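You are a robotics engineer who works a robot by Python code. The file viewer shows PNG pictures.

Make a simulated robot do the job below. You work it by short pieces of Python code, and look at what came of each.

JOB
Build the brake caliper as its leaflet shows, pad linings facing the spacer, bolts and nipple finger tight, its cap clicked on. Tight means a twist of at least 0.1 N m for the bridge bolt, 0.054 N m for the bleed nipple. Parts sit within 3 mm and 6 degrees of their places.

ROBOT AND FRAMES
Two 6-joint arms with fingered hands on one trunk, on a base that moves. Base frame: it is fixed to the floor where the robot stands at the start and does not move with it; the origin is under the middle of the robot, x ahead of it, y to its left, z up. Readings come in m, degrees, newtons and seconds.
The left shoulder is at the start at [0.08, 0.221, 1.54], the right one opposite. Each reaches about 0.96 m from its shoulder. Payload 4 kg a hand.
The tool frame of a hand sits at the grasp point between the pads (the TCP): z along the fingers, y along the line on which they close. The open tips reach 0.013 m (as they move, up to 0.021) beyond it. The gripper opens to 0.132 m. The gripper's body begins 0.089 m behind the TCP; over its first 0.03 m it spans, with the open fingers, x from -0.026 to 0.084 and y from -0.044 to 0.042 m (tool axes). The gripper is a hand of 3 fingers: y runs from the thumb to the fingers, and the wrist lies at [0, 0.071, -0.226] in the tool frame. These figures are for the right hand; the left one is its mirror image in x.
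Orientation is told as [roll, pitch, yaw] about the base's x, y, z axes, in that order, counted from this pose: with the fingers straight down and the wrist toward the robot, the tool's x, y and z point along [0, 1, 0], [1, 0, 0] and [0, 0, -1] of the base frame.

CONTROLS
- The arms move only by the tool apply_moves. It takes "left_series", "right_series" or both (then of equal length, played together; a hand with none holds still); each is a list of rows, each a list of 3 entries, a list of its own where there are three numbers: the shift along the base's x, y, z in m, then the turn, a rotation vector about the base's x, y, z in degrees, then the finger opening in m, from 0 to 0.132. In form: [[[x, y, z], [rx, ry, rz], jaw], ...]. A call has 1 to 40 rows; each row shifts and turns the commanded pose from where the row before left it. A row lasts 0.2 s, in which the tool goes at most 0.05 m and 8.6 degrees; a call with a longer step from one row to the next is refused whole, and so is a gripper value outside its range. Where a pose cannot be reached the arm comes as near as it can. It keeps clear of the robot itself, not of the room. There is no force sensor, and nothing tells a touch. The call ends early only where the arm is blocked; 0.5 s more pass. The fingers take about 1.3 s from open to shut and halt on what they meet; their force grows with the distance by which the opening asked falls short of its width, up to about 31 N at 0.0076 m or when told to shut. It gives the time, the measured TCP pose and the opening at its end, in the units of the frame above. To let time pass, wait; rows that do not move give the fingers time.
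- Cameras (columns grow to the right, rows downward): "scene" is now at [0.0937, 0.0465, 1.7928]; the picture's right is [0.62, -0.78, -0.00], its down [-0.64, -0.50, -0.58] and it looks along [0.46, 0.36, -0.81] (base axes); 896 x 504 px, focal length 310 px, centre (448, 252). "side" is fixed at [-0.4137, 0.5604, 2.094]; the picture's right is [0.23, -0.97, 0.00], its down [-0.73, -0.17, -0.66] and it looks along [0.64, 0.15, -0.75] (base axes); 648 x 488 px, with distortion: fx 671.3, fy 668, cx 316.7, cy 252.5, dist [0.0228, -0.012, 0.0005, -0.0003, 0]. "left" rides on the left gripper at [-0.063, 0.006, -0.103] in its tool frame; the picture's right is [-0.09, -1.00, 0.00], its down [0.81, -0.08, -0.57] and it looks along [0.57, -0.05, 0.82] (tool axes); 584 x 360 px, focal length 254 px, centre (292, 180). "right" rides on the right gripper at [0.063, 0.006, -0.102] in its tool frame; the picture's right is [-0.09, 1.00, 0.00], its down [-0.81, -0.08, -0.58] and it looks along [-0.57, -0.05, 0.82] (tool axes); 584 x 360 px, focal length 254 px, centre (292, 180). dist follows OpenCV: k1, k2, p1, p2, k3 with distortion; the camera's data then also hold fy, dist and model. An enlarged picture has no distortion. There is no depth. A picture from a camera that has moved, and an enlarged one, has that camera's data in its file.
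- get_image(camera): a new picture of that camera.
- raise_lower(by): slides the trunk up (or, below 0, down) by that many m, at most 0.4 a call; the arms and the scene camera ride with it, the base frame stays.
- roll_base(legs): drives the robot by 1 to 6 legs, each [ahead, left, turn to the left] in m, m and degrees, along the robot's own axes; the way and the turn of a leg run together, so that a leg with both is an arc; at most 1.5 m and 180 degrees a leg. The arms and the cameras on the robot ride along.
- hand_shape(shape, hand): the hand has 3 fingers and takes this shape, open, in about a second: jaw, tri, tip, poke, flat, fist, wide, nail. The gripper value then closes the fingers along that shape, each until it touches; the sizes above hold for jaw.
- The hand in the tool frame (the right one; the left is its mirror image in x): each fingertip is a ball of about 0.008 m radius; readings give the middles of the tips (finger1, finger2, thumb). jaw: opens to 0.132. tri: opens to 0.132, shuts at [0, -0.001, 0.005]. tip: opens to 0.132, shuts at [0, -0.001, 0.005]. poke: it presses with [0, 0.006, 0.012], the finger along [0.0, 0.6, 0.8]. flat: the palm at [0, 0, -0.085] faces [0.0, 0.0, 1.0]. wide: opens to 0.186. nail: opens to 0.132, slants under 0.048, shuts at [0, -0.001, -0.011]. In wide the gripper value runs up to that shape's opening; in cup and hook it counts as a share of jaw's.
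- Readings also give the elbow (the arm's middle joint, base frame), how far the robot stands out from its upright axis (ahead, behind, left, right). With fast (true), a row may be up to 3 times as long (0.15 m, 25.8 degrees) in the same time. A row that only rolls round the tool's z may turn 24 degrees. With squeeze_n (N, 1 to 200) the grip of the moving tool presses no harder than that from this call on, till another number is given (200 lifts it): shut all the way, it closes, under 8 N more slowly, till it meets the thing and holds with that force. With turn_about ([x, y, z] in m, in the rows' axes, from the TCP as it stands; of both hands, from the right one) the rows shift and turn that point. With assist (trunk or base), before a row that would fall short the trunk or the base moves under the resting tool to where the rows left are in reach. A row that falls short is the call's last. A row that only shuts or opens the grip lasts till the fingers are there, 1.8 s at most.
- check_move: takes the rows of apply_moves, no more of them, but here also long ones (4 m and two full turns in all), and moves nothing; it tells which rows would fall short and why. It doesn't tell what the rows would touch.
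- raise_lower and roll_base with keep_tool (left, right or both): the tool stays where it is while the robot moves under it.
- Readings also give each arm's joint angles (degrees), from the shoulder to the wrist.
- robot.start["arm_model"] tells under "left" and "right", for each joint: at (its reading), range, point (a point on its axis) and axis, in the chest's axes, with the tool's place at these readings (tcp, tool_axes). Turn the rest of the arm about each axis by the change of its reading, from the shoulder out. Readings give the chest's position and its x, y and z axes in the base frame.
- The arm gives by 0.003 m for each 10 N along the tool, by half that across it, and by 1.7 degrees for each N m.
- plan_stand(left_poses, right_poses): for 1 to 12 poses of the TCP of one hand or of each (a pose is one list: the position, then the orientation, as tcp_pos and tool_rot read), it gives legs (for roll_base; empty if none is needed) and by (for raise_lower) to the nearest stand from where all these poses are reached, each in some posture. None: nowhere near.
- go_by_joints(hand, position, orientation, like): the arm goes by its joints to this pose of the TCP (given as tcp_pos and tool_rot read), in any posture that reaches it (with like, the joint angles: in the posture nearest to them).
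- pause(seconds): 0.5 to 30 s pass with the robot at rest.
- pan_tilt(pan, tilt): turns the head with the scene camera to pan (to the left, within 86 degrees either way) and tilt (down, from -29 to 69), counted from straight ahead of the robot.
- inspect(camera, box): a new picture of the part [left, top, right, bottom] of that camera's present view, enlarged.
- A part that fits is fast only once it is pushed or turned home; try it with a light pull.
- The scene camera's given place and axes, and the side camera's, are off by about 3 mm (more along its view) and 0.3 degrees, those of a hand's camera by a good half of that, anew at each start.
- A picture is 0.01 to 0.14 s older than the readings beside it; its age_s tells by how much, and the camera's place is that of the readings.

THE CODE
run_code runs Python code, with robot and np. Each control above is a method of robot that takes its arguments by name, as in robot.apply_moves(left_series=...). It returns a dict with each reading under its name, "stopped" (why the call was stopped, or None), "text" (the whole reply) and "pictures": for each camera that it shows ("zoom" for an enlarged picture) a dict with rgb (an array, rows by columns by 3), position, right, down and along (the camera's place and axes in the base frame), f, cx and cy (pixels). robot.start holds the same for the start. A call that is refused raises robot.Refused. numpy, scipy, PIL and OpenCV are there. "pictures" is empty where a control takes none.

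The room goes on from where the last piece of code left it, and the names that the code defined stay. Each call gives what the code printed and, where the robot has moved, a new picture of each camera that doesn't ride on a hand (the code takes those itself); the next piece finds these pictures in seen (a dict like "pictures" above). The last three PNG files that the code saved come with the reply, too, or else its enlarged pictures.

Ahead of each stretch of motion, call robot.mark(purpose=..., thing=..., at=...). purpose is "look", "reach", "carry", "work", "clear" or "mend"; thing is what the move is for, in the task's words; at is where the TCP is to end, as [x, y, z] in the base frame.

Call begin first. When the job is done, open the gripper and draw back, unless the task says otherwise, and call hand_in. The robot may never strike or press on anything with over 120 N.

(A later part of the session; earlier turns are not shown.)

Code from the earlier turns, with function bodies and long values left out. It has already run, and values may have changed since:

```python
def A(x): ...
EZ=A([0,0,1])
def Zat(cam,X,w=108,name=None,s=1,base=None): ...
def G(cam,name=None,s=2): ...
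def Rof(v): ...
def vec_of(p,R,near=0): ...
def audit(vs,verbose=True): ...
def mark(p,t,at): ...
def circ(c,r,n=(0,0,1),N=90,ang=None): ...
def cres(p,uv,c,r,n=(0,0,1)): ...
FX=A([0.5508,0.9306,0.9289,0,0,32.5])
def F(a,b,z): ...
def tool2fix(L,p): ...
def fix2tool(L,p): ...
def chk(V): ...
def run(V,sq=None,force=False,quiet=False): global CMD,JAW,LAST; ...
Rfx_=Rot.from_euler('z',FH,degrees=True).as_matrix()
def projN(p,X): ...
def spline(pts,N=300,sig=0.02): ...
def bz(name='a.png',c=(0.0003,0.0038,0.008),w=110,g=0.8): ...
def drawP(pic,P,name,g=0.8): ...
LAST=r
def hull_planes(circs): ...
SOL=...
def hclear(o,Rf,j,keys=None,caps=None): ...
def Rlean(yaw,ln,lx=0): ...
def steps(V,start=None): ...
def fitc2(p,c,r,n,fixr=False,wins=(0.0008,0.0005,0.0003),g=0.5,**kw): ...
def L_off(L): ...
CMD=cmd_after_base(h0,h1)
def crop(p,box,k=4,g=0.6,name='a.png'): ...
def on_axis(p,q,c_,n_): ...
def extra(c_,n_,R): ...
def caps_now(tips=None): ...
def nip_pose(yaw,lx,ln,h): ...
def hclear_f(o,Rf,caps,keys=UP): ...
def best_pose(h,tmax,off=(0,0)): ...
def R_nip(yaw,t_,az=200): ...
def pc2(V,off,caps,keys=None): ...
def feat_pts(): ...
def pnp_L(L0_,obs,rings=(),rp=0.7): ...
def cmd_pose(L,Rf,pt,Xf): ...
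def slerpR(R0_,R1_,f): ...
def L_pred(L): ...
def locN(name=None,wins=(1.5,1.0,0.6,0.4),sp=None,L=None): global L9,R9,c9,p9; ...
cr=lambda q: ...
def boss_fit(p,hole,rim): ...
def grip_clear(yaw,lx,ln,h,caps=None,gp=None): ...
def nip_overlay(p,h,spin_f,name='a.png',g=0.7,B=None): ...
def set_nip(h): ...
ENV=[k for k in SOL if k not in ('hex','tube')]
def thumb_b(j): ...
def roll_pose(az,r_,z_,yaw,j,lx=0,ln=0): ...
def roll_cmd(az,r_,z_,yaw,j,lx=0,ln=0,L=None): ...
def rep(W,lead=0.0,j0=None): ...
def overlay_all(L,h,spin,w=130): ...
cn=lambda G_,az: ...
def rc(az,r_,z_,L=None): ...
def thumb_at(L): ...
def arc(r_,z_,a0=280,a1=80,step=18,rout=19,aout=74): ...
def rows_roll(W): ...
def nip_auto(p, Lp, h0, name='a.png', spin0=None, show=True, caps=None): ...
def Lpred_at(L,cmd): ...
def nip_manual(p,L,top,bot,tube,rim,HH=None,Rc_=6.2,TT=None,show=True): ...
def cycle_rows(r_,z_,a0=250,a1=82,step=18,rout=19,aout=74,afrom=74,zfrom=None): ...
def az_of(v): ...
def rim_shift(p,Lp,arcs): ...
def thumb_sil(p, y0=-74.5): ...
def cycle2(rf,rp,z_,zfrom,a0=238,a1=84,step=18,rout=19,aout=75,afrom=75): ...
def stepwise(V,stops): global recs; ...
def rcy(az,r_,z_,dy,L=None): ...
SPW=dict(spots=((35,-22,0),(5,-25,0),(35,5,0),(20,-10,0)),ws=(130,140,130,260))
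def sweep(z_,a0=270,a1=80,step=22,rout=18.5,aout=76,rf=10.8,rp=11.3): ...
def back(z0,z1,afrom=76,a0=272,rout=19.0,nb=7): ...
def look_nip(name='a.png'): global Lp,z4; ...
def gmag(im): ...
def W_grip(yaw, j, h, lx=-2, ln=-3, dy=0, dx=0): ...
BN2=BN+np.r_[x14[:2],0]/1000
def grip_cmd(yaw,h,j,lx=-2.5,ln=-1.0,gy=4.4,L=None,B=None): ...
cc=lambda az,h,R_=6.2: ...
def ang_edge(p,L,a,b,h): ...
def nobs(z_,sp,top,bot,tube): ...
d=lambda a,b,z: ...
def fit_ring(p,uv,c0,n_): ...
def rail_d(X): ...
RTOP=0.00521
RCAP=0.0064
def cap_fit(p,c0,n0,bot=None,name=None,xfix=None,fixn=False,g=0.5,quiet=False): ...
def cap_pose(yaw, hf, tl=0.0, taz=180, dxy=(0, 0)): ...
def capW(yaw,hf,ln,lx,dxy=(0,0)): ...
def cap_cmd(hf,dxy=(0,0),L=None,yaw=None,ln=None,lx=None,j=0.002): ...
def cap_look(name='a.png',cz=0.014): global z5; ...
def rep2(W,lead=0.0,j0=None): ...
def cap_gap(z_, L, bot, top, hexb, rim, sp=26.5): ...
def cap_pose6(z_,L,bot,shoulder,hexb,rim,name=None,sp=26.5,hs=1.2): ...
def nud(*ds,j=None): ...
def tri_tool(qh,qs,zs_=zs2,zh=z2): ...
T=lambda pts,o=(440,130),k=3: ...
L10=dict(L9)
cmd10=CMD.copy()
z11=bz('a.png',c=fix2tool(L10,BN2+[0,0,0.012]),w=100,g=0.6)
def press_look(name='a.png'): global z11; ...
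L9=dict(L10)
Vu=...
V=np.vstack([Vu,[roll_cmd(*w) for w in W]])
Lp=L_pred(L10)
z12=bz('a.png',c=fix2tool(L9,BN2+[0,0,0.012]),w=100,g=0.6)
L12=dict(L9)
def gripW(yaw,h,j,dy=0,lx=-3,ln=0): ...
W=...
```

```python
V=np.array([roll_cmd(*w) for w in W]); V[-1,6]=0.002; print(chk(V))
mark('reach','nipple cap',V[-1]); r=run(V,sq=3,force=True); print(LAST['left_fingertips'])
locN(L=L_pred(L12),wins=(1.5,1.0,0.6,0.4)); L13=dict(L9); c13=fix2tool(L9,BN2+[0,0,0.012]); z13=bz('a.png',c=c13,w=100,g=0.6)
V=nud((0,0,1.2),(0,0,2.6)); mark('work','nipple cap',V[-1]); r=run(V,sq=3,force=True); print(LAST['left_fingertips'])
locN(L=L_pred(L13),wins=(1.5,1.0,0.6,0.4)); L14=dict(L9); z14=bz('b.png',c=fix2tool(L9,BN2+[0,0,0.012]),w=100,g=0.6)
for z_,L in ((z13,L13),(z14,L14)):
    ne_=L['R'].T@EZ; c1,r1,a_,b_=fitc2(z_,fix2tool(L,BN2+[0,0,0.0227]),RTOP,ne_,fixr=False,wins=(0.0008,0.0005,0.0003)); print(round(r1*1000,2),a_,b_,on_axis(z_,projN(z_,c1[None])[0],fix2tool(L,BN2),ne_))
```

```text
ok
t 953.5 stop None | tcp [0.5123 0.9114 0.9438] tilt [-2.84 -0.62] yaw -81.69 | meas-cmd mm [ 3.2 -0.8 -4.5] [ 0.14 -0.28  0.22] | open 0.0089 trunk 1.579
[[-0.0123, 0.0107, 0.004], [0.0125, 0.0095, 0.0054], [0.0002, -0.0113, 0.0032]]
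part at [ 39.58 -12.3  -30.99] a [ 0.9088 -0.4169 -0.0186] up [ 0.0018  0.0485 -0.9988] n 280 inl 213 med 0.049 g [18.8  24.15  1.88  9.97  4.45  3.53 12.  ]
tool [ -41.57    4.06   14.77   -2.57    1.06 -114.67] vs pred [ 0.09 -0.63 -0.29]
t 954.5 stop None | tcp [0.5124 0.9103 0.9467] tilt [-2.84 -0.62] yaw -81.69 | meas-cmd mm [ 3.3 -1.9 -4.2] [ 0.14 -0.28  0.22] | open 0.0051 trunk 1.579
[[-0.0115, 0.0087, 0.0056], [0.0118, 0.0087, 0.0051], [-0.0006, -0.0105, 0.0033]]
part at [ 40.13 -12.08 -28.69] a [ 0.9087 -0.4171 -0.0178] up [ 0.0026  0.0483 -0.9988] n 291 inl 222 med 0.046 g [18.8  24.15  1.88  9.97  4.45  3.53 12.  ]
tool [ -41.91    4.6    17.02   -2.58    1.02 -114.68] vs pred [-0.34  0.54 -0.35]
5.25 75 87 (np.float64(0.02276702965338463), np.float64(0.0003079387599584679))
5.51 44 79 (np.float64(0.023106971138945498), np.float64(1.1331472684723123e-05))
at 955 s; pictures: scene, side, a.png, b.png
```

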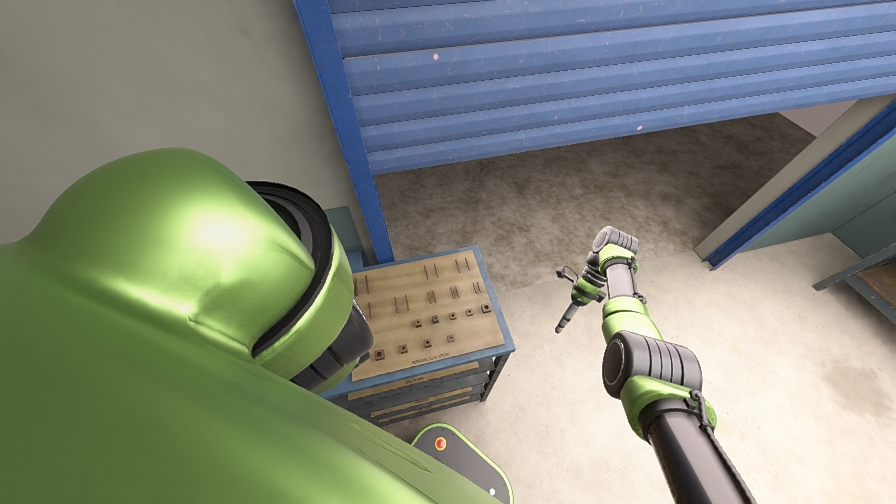

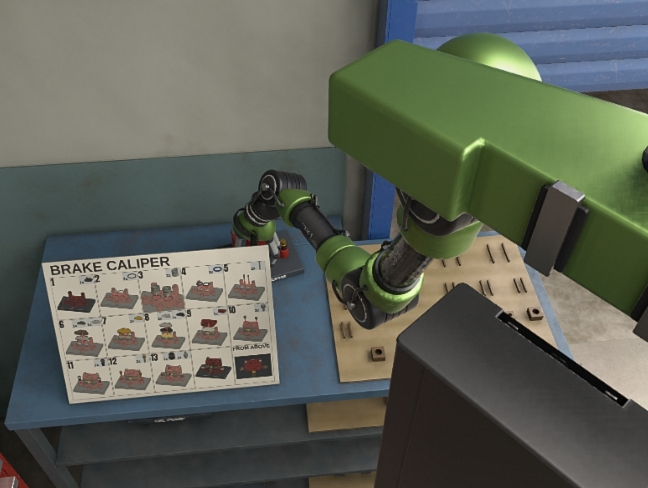

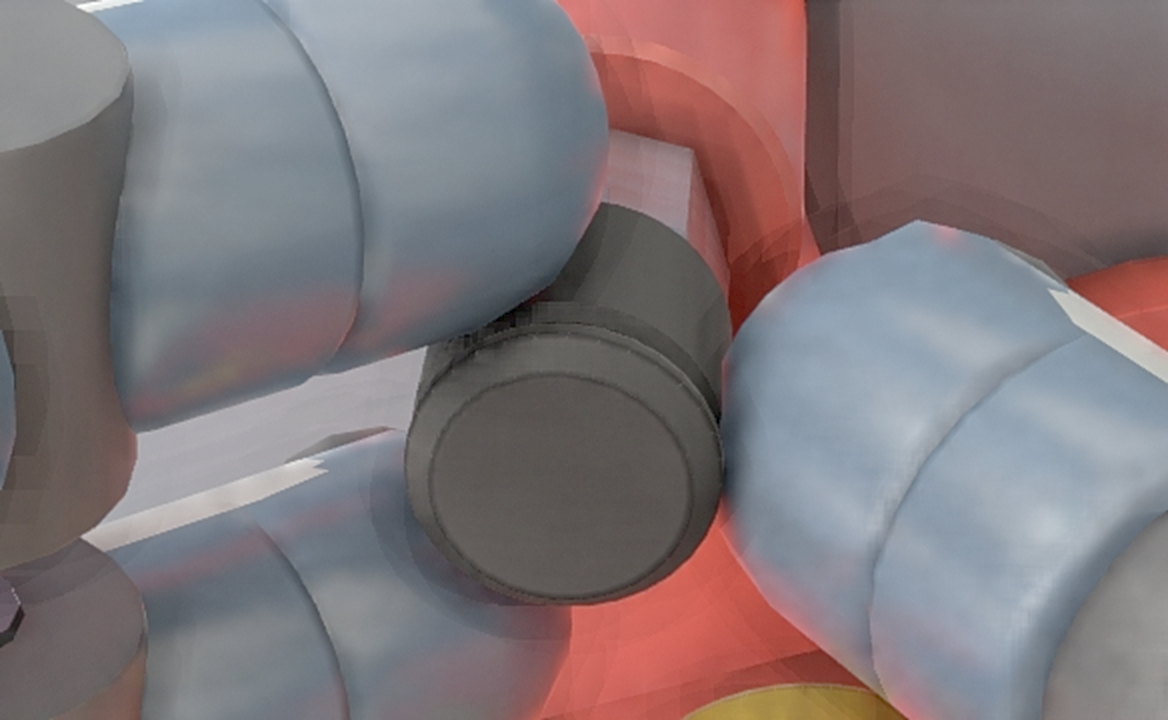

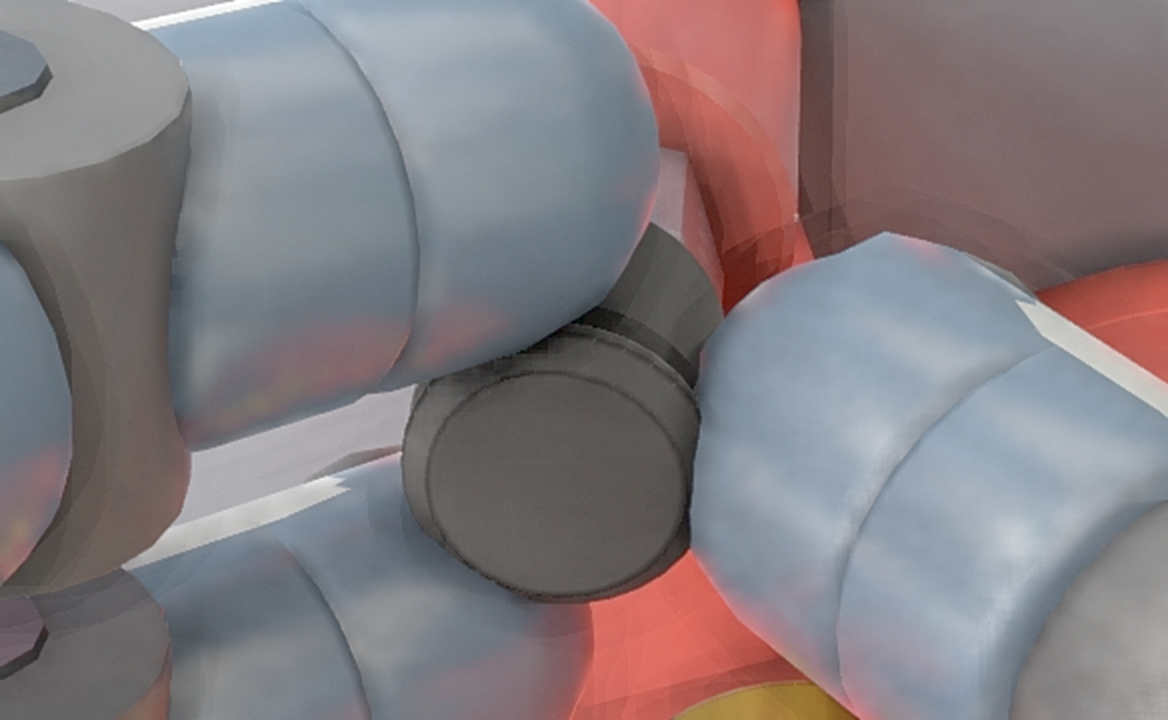

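```python
V=nud((-0.1,0,1.0),(-0.2,0,2.0)); mark('work','nipple cap',V[-1]); r=run(V,sq=3,force=True); print(LAST['left_fingertips'])
locN(L=L_pred(L14),wins=(1.5,1.0,0.6,0.4)); L15=dict(L9); z15=bz('b.png',c=fix2tool(L9,BN2+[0,0,0.012]),w=100,g=0.6)
ne_=L15['R'].T@EZ
drawP(z15,np.vstack([circ(fix2tool(L15,BN2+[0,0,h/1000]),r_,ne_,60) for h,r_ in ((0,0.0089),(9.7,RCAP),(22.7,RTOP))]),'a.png',0.6)
```

```text
t 955.4 stop None | tcp [0.512  0.9109 0.9492] tilt [-2.84 -0.62] yaw -81.69 | meas-cmd mm [ 3.1 -1.2 -3.7] [ 0.14 -0.28  0.22] | open 0.0014 trunk 1.579
[[-0.0119, 0.007, 0.0037], [0.0129, 0.007, 0.0041], [0.0, -0.0081, 0.0033]]
part at [ 39.69 -11.94 -26.47] a [ 0.9088 -0.4167 -0.0183] up [ 0.0022  0.0486 -0.9988] n 283 inl 213 med 0.047 g [18.8  24.15  1.88  9.97  4.45  3.53 12.  ]
tool [ -41.43    4.62   19.26   -2.59    1.05 -114.66] vs pred [0.68 0.02 0.23]
at 955 s; pictures: scene, side, b.png, a.png
```

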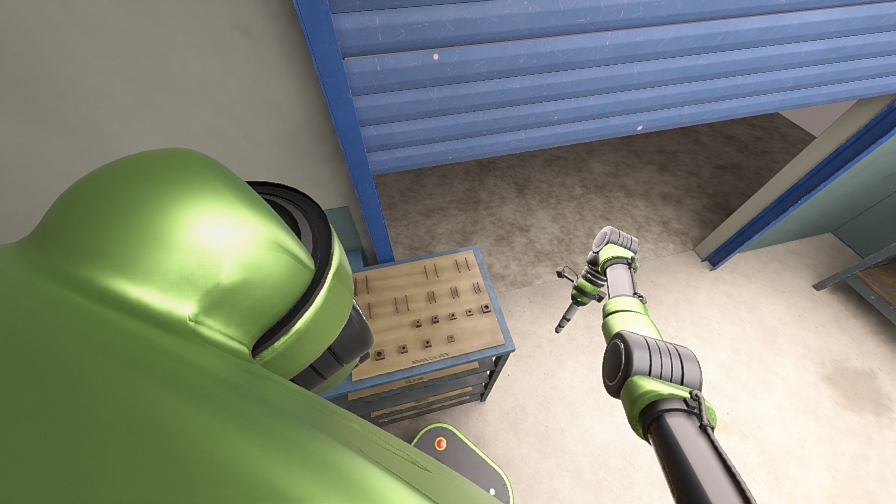

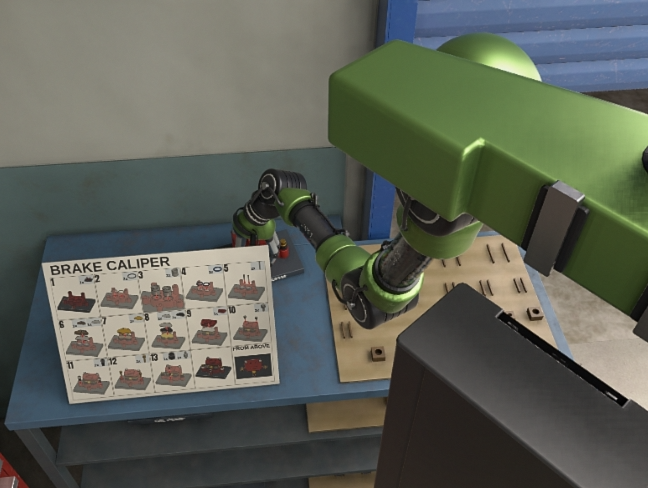

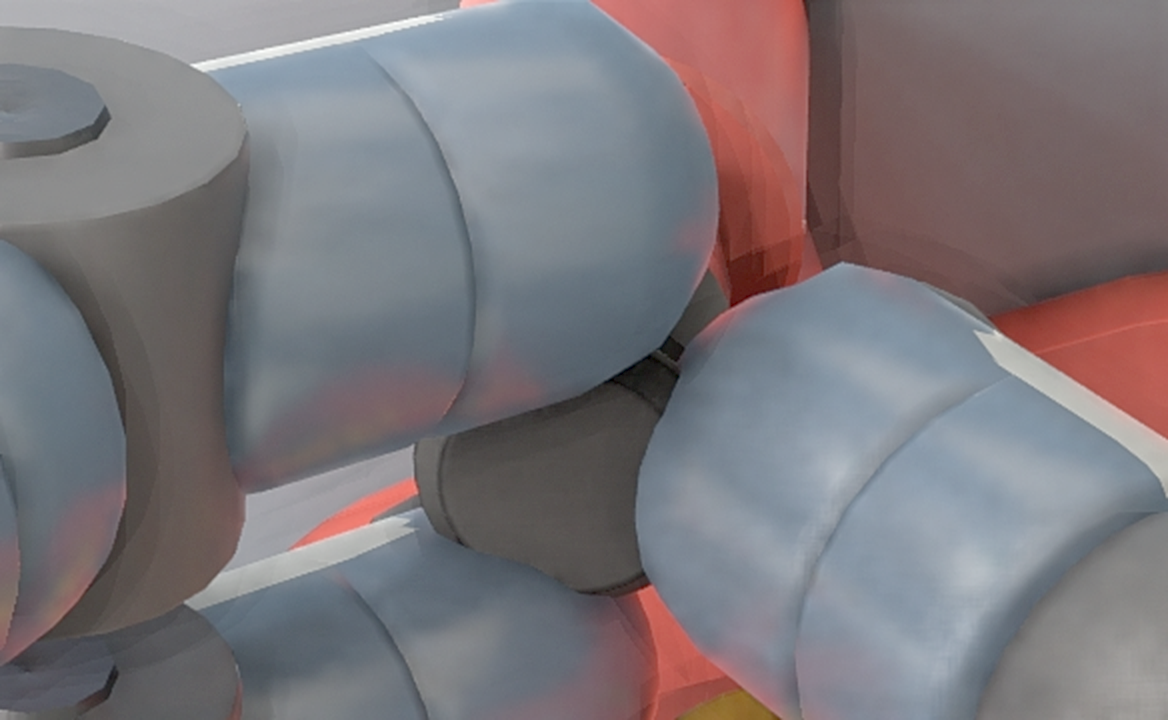

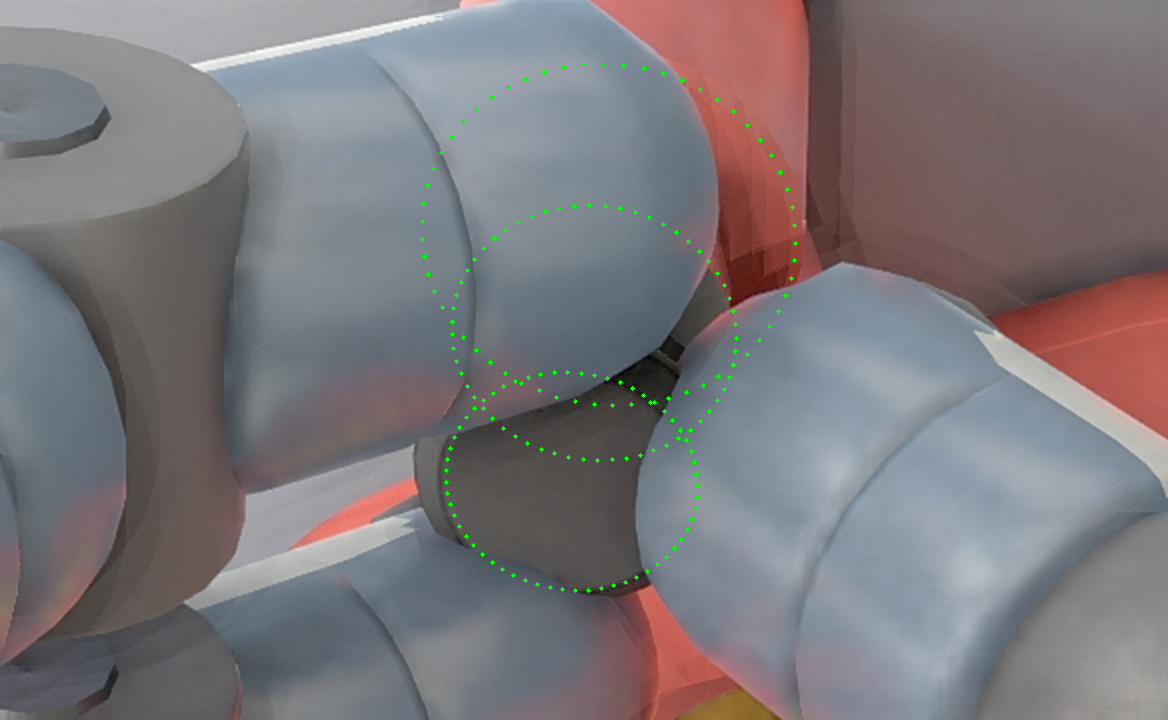

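```python
L9=dict(L15); SOL['cap']=(hull_planes([(BN2[0]*1000,BN2[1]*1000,6.4)]),-6.2+9,-6.2+22.8)
d=lambda a,b,z: CMD[:3]+Rfx_@A([a,b,z])/1000
Rg=Rlean(-62,0,0); end=A([0.510,0.790,1.040])
pts=[CMD[:3],d(-3,0,9),d(-8,-2,22),d(-15,-14,38),A([0.507,0.84,1.015]),end]
P,t=spline(pts,N=300,sig=0.016); f=np.clip((t-0.012)/(t[-1]-0.012),0,1); f=0.5*f+0.5*f*f*(3-2*f)
Rs=[slerpR(Rof(CMD),Rg,x) for x in f]; Js=np.interp(t,[0,0.02,0.05,t[-1]],[0.018,0.026,0.05,0.132])
sl=np.interp(t,[0,0.02,0.05,t[-1]],[0.009,0.014,0.028,0.028]); s=np.r_[0,np.cumsum(np.diff(t)/sl[1:])]; n=int(np.ceil(s[-1]+1)); k=np.arange(n)+0.5; sp=np.minimum(1,np.minimum(k+0.3,n-k+0.3)/1.3); idx=np.interp(np.cumsum(sp)/sp.sum()*s[-1],s,np.arange(len(s))).round().astype(int)
V=np.array([np.r_[CMD,0.018]]+[np.r_[vec_of(P[i],Rs[i],-70),Js[i]] for i in idx]); a_=audit(V); print(len(V),steps(V),a_,chk(V))
for v in V:
    o=Rfx_.T@(v[:3]+L_off(L9)-FX[:3])*1000; Rf=Rfx_.T@Rof(v)@Rof(L9['cmd']).T@Rfx_@L9['R']; print(o.round(1),round(v[5],1),round(v[6],3),hclear(o,Rf,v[6]*1000,ENV),hclear(o,Rf,v[6]*1000+10,ENV),hclear(o,Rf,v[6]*1000,['cap']))
```

```text
10 (np.float64(0.0244), np.float64(4.16)) {'joint': (12.804, 9), 'elbow': (76.193, 0), 'leaf': (0.037, 0), 'camleaf': (0.031, 5), 'post': (0.088, 9), 'wall': (0.136, 0)} ok
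[-41.4   4.6  19.3] -81.9 0.018 (1.5, 'tm', 'bridge') (1.2, 'tm', 'stack') (2.7, 'f1', 'cap')
[-43.2   4.4  24.2] -81.9 0.02 (3.0, 'tm', 'bridge') (2.9, 'tm', 'bridge') (4.2, 'f2', 'cap')
[-46.5   3.4  33.5] -81.7 0.024 (6.3, 'tm', 'bridge') (6.0, 'tm', 'bridge') (9.6, 't', 'cap')
[-50.9  -0.6  44.4] -80.5 0.032 (12.2, 'tm', 'bridge') (11.6, 'tm', 'bridge') (17.4, 't', 'cap')
[-57.7 -11.8  57.5] -78.1 0.048 (21.0, 't', 'bridge') (19.2, 't', 'bridge') (27.8, 't', 'cap')
[-68.  -30.2  68.2] -74.4 0.066 (33.5, 't', 'bridge') (32.1, 't', 'bridge') (37.7, 't', 'cap')
[-78.7 -49.6  78.5] -70.2 0.084 (48.5, 't', 'bridge') (47.5, 't', 'bridge') (50.1, 't', 'cap')
[-89.1 -68.3  88.9] -66.4 0.102 (64.5, 't', 'bridge') (63.8, 't', 'bridge') (65.2, 't', 'cap')
[-99.7 -87.4  99.8] -63.3 0.121 (81.4, 't', 'bridge') (81.0, 't', 'bridge') (82.3, 't', 'cap')
[-106.1  -99.   106.4] -62.0 0.132 (91.5, 't', 'bridge') (91.2, 't', 'bridge') (93.1, 't', 'cap')
at 955 s; pictures: scene, side
```

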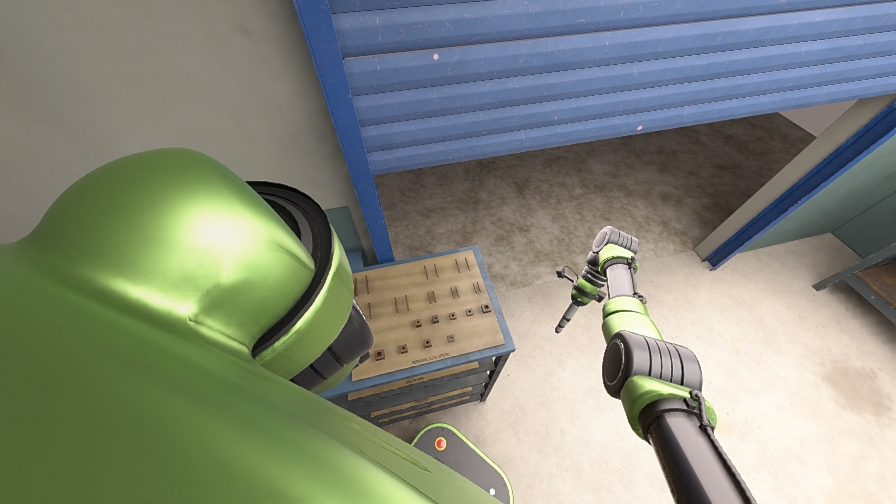

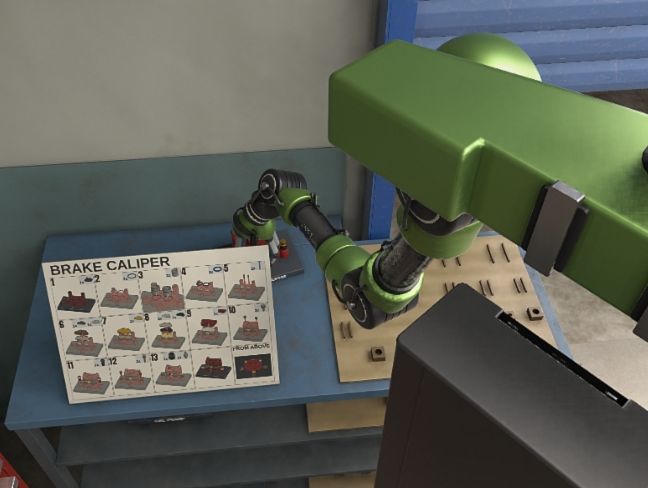

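```python
Vall=V.copy(); mark('clear','nipple cap',Vall[-1]); r=run(Vall[:6],sq=200,force=True); print(LAST['left_fingertips'])
Lp=L_pred(L15); locN(None,sp=SPW,L=Lp,wins=(2,1.5,1.0,0.6,0.4)); L16=dict(L9)
z16=bz('a.png',c=fix2tool(L9,BN2+[0,0,0.012]),w=98,g=0.6); zb16=bz('b.png',c=fix2tool(L9,A([-0.012,0,0.018])),w=260,g=0.7); G('left','c.png')
```

```text
t 957.8 stop None | tcp [0.5075 0.8681 0.9981] tilt [-1.83 -0.52] yaw -74.2 | meas-cmd mm [ 2.3 -0.4 -3.7] [ 0.01 -0.19  0.15] | open 0.0651 trunk 1.5786
[[-0.0127, 0.0406, 0.0051], [0.0121, 0.0412, 0.0053], [0.0, -0.0414, 0.0045]]
part at [ 57.98 -49.81  21.93] a [ 0.9546 -0.2978 -0.0098] up [-0.0014  0.0283 -0.9996] n 380 inl 295 med 0.058 g [18.8  24.15  1.88  9.97  4.45  3.53 12.  ]
tool [ -69.87  -29.57   68.62   -1.53    0.56 -107.33] vs pred [-1.91  0.66  0.38]
at 958 s; pictures: scene, side, a.png, b.png, c.png
```

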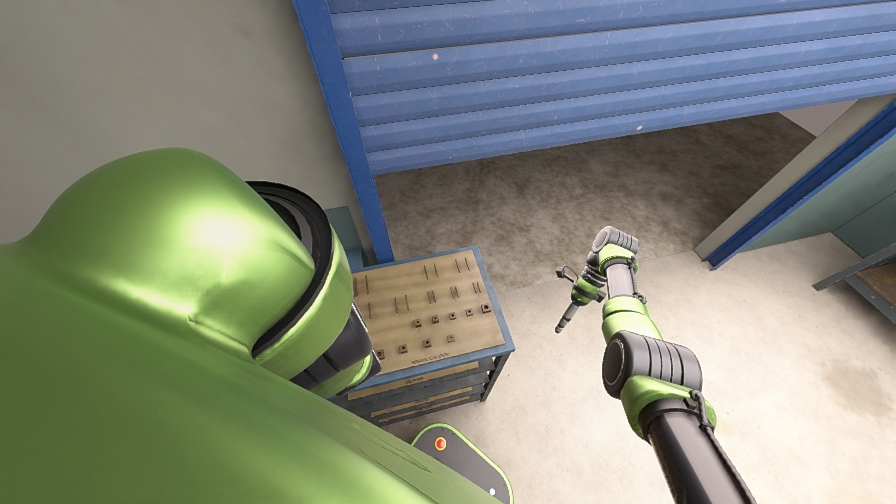

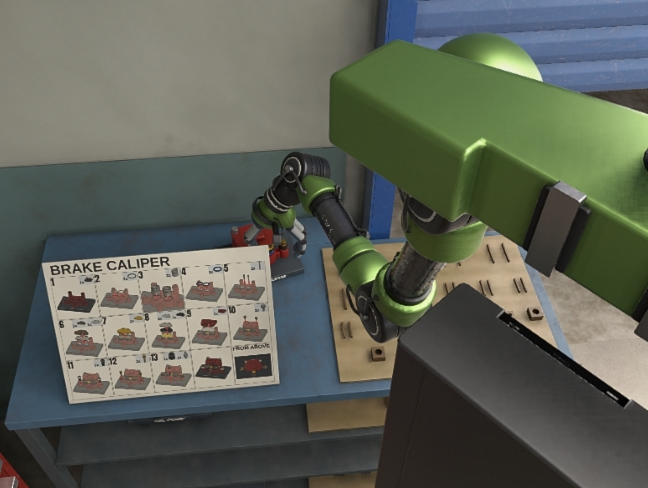

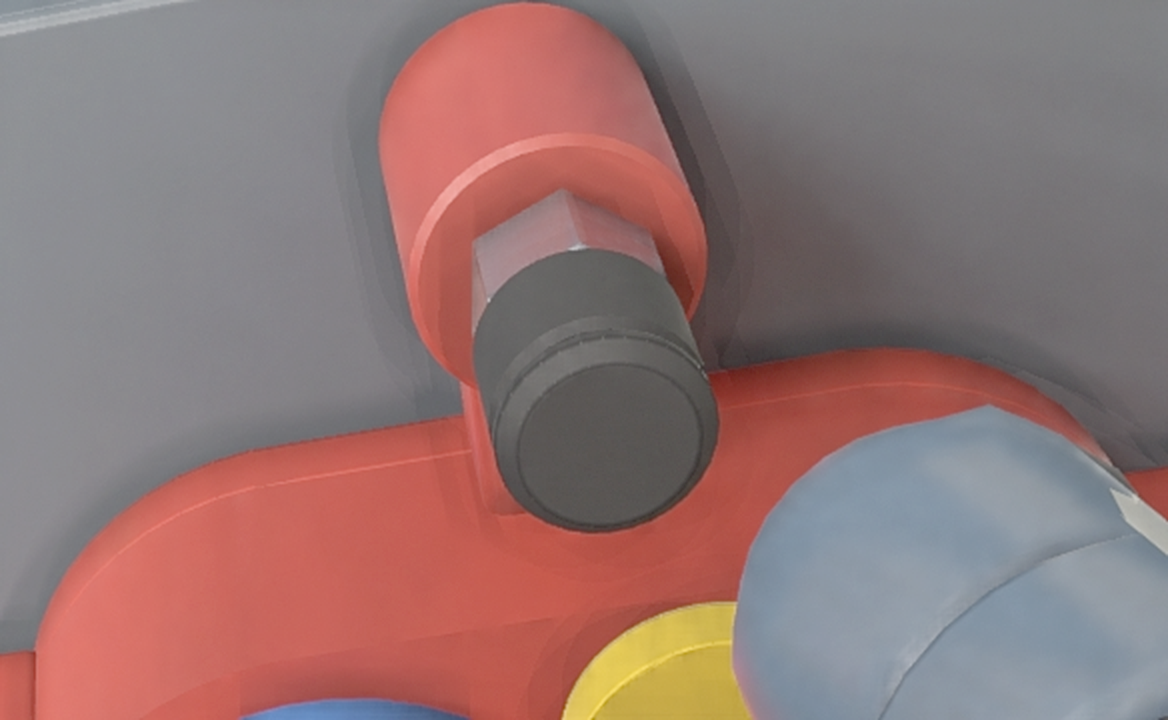

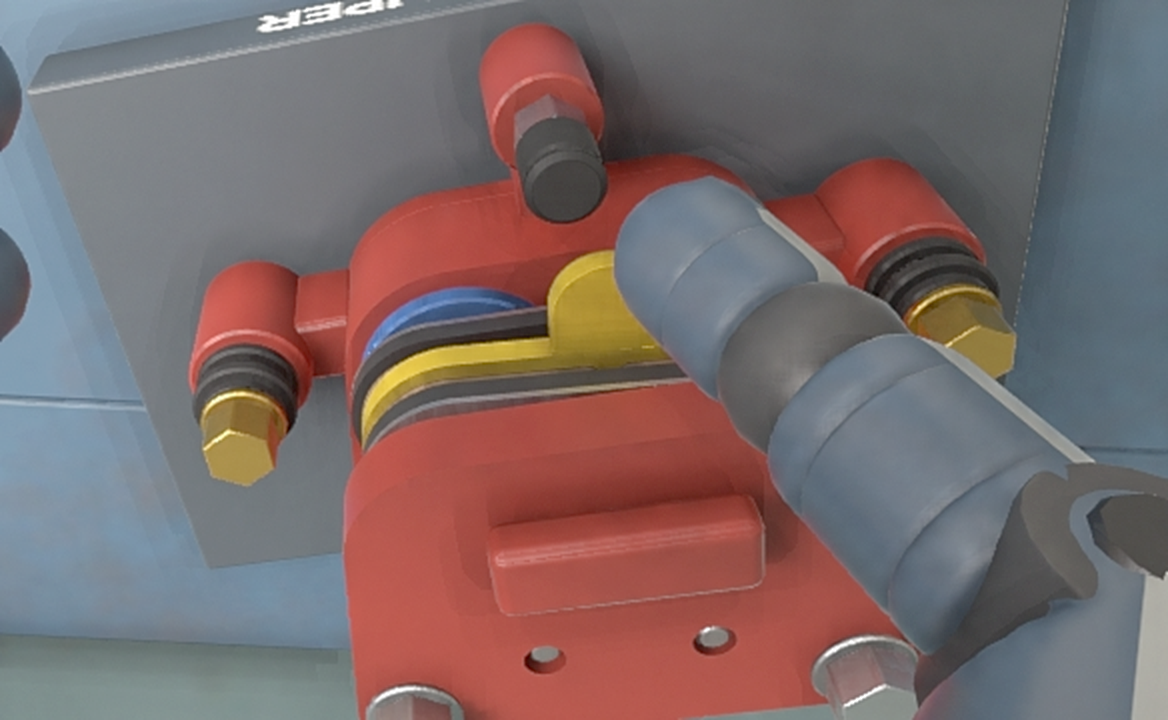

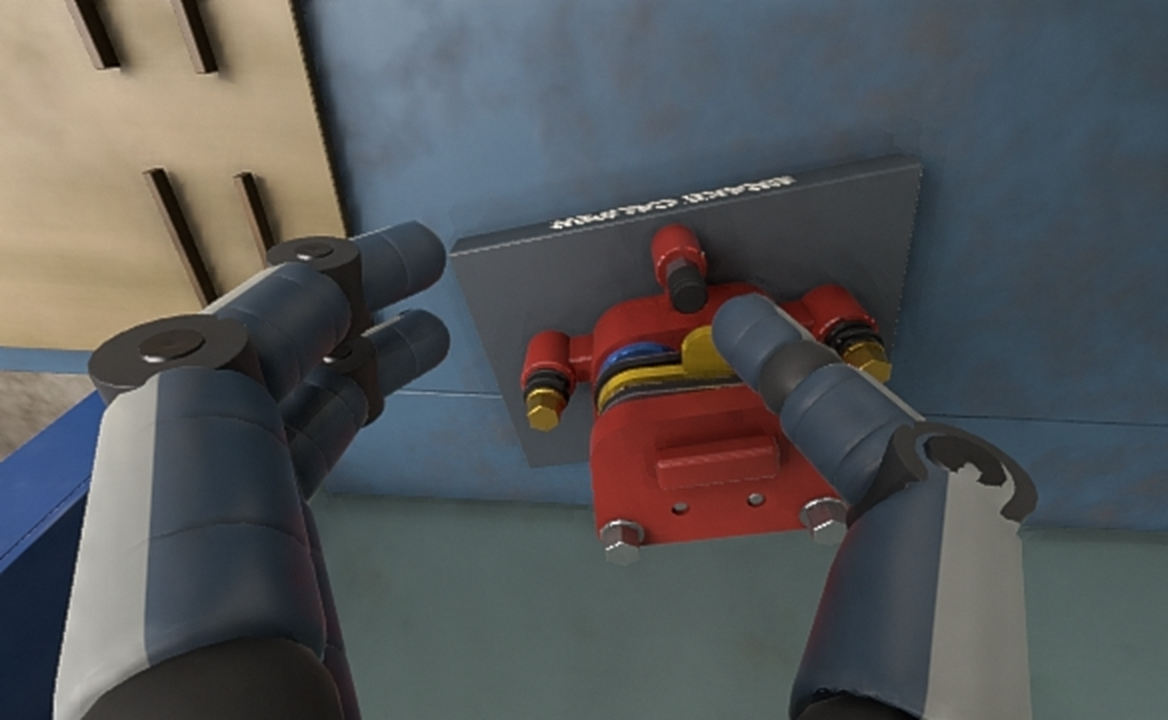

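```python
g16=cap_gap(z16,L16,[(473,345),(480,315),(500,285),(540,258),(590,248),(630,256),(665,278),(682,305)],[(517,455),(530,405),(570,371),(615,363),(665,378),(697,415),(700,460),(670,505),(605,527),(555,513),(528,487)],{150:(562,189),90:(652,233),210:(473,241)},[(417,275),(435,225),(475,180),(530,152),(580,146),(630,160),(675,200),(697,255)])
Lx=dict(L16); Lx['p']=L16['p']-A([g16[0],g16[1],0])/1000; ne_=Lx['R'].T@EZ
c_,r_,e_=fit_ring(z16,[(598,705),(625,675),(660,655),(700,644),(728,642)],fix2tool(Lx,A([-0.023,0,0.022])),ne_); print('tab',(tool2fix(Lx,c_)*1000).round(1),round(r_,1),round(e_,2))
print((cres(z16,np.array([(598,705),(625,675),(660,655),(700,644),(728,642)],float),fix2tool(Lx,A([-0.023,0,0.022])),0.0089,ne_)*1000).round(2))
r=run(Vall[6:],sq=200,force=True); print(LAST['left_opening'],LAST['right_opening'])
Lp=L_pred(L16); bz('a.png',c=fix2tool(Lp,A([-0.008,0,0.018])),w=200,g=0.7); Zat('side',F(0,0,0.02),108,'b.png',2); G('left','c.png')
```

```text
off [-0.02 -0.11] foot h 9.53 top h 22.74 spin 21.7 rms 0.15
tab [-25.2   3.9  22. ] 7.4 0.02
[-2.09 -0.61  0.54  1.53  2.1 ]
t 959.1 stop None | tcp [0.514  0.7883 1.0364] tilt [-0.08 -0.27] yaw -61.8 | meas-cmd mm [ 4.  -1.7 -3.6] [-0.08 -0.27  0.2 ] | open 0.1303 trunk 1.5786
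0.1303 0.1318
at 959 s; pictures: scene, side, a.png, b.png, c.png
```

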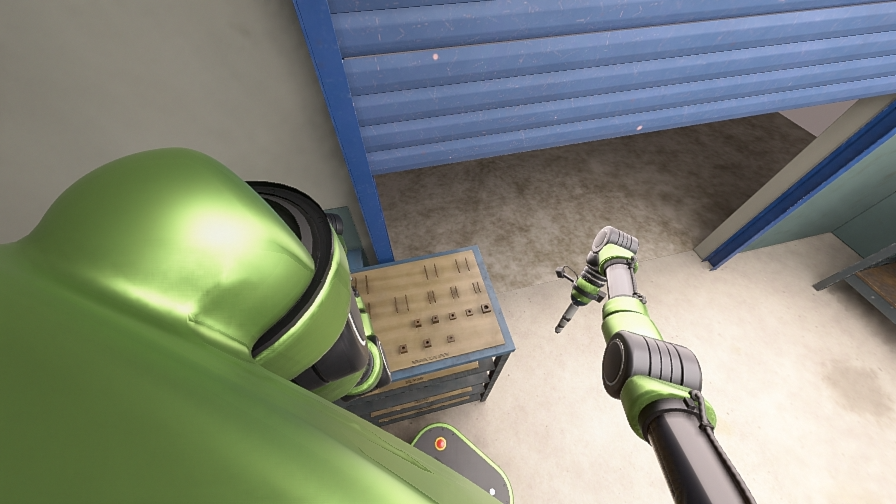

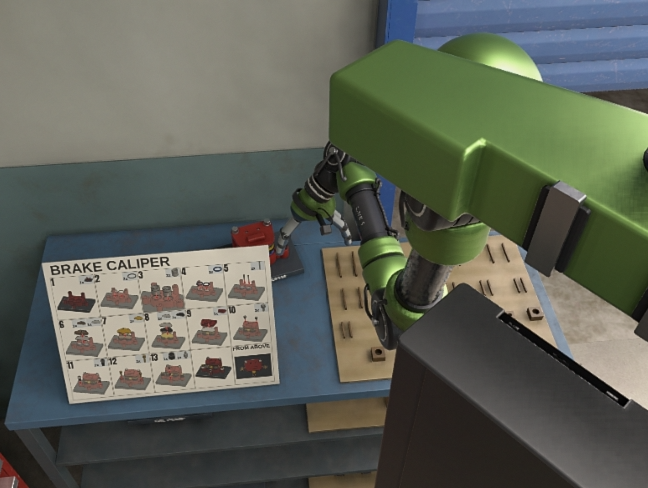

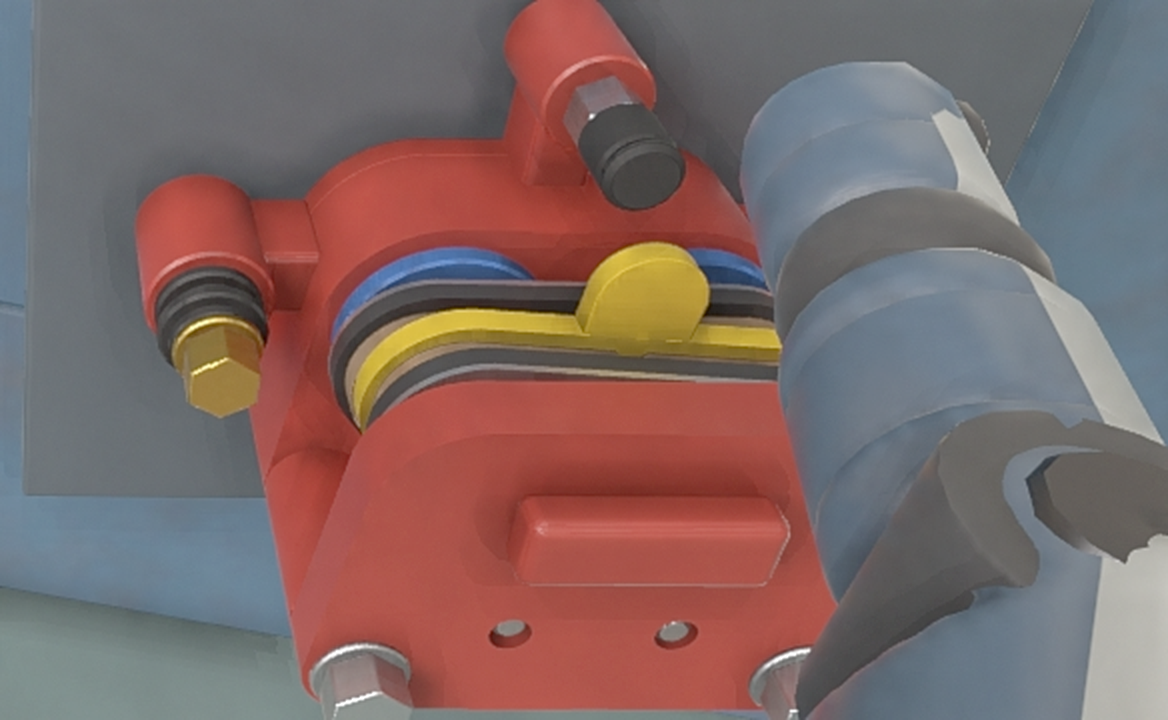

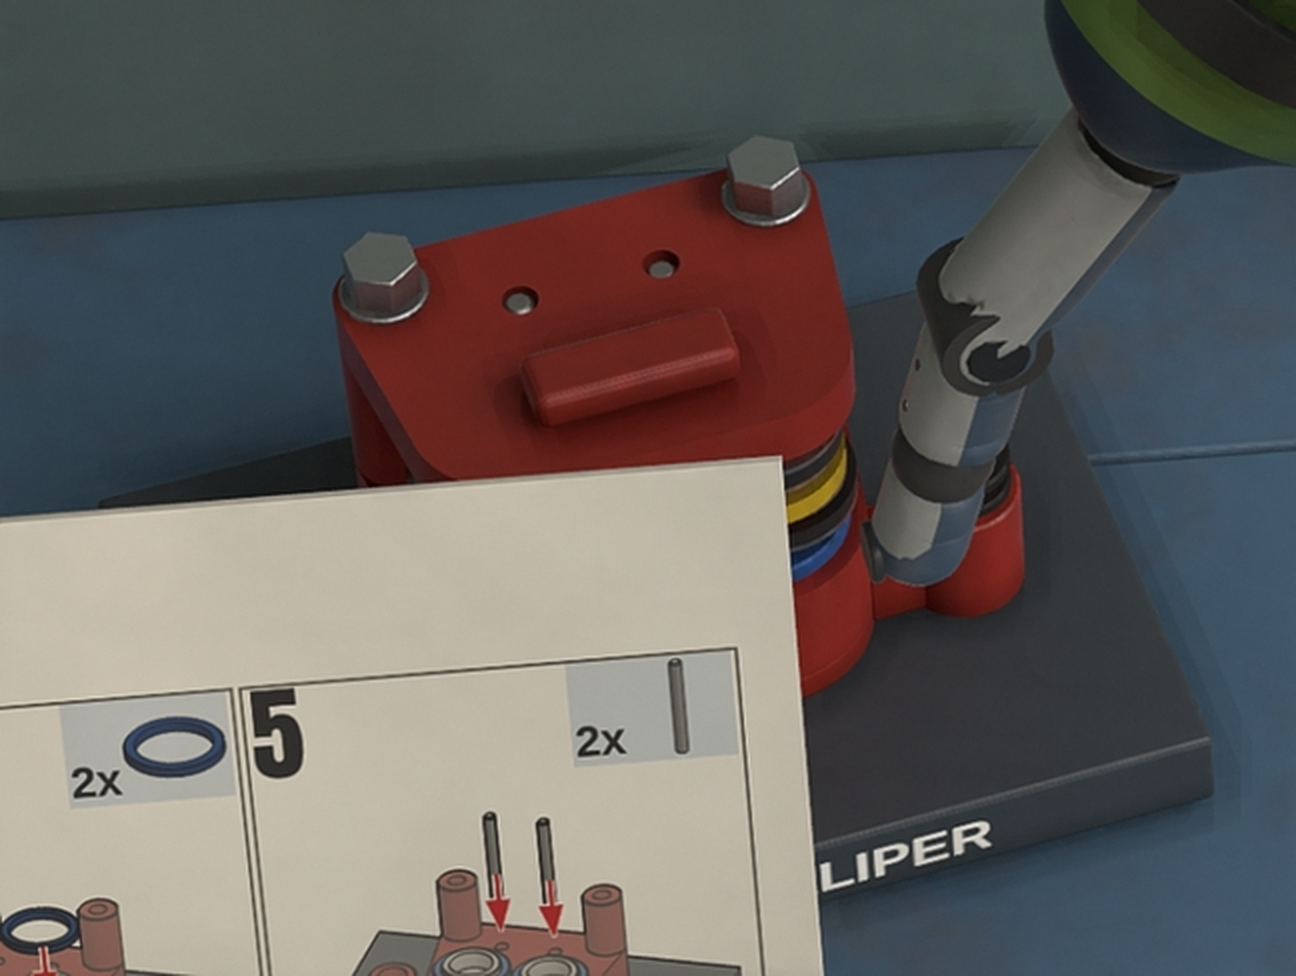

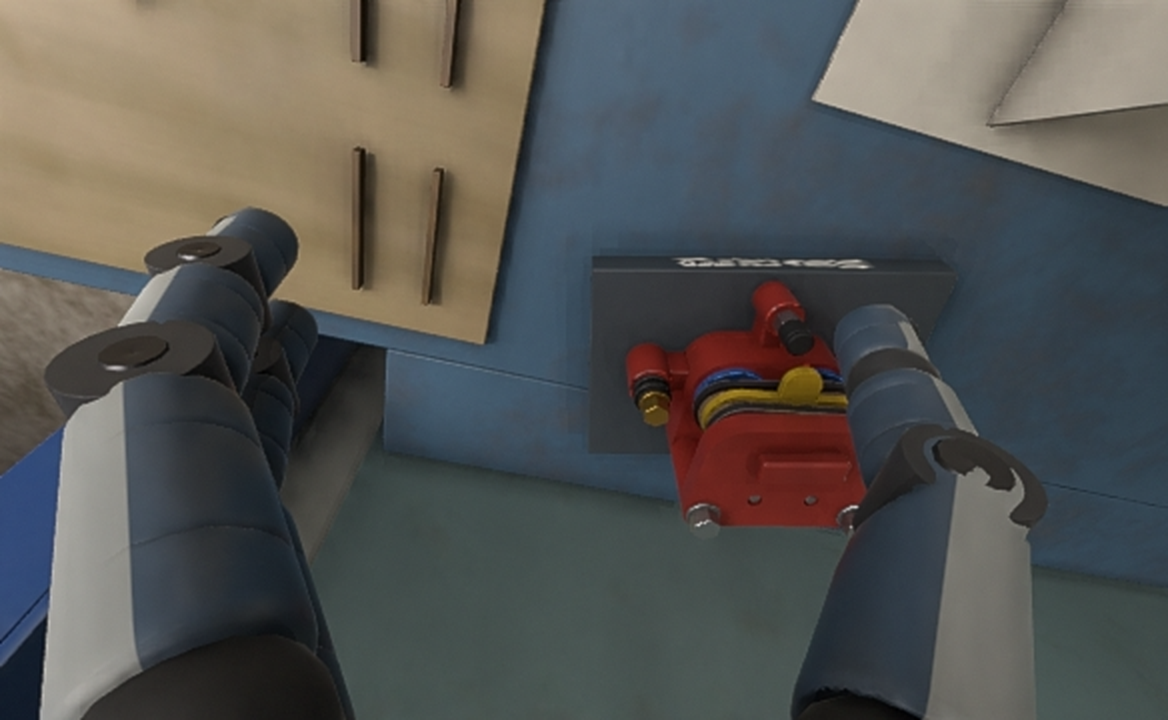

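```python
crop(z16,(420,130,720,380),k=4,g=0.6,name='a.png'); crop(z12,(420,80,760,360),k=3.5,g=0.6,name='b.png')
Lp=L_pred(L16); locN(None,sp=SPW,L=Lp,wins=(2.5,1.5,1.0,0.6,0.4)); L17=dict(L9); z17=bz('c.png',c=fix2tool(L17,A([-0.036,0,0.010])),w=98,g=0.6)
```

```text
part at [  98.78 -107.87   61.63] a [ 0.9964 -0.0847  0.0032] up [ 0.0034  0.0018 -1.    ] n 448 inl 281 med 0.085 g [18.8  24.15  1.88  9.97  4.45  3.53 12.  ]
tool [-107.65  -98.89  106.69   -0.12   -0.18  -94.86] vs pred [ 0.37 -0.56 -0.07]
at 959 s; pictures: a.png, b.png, c.png
```

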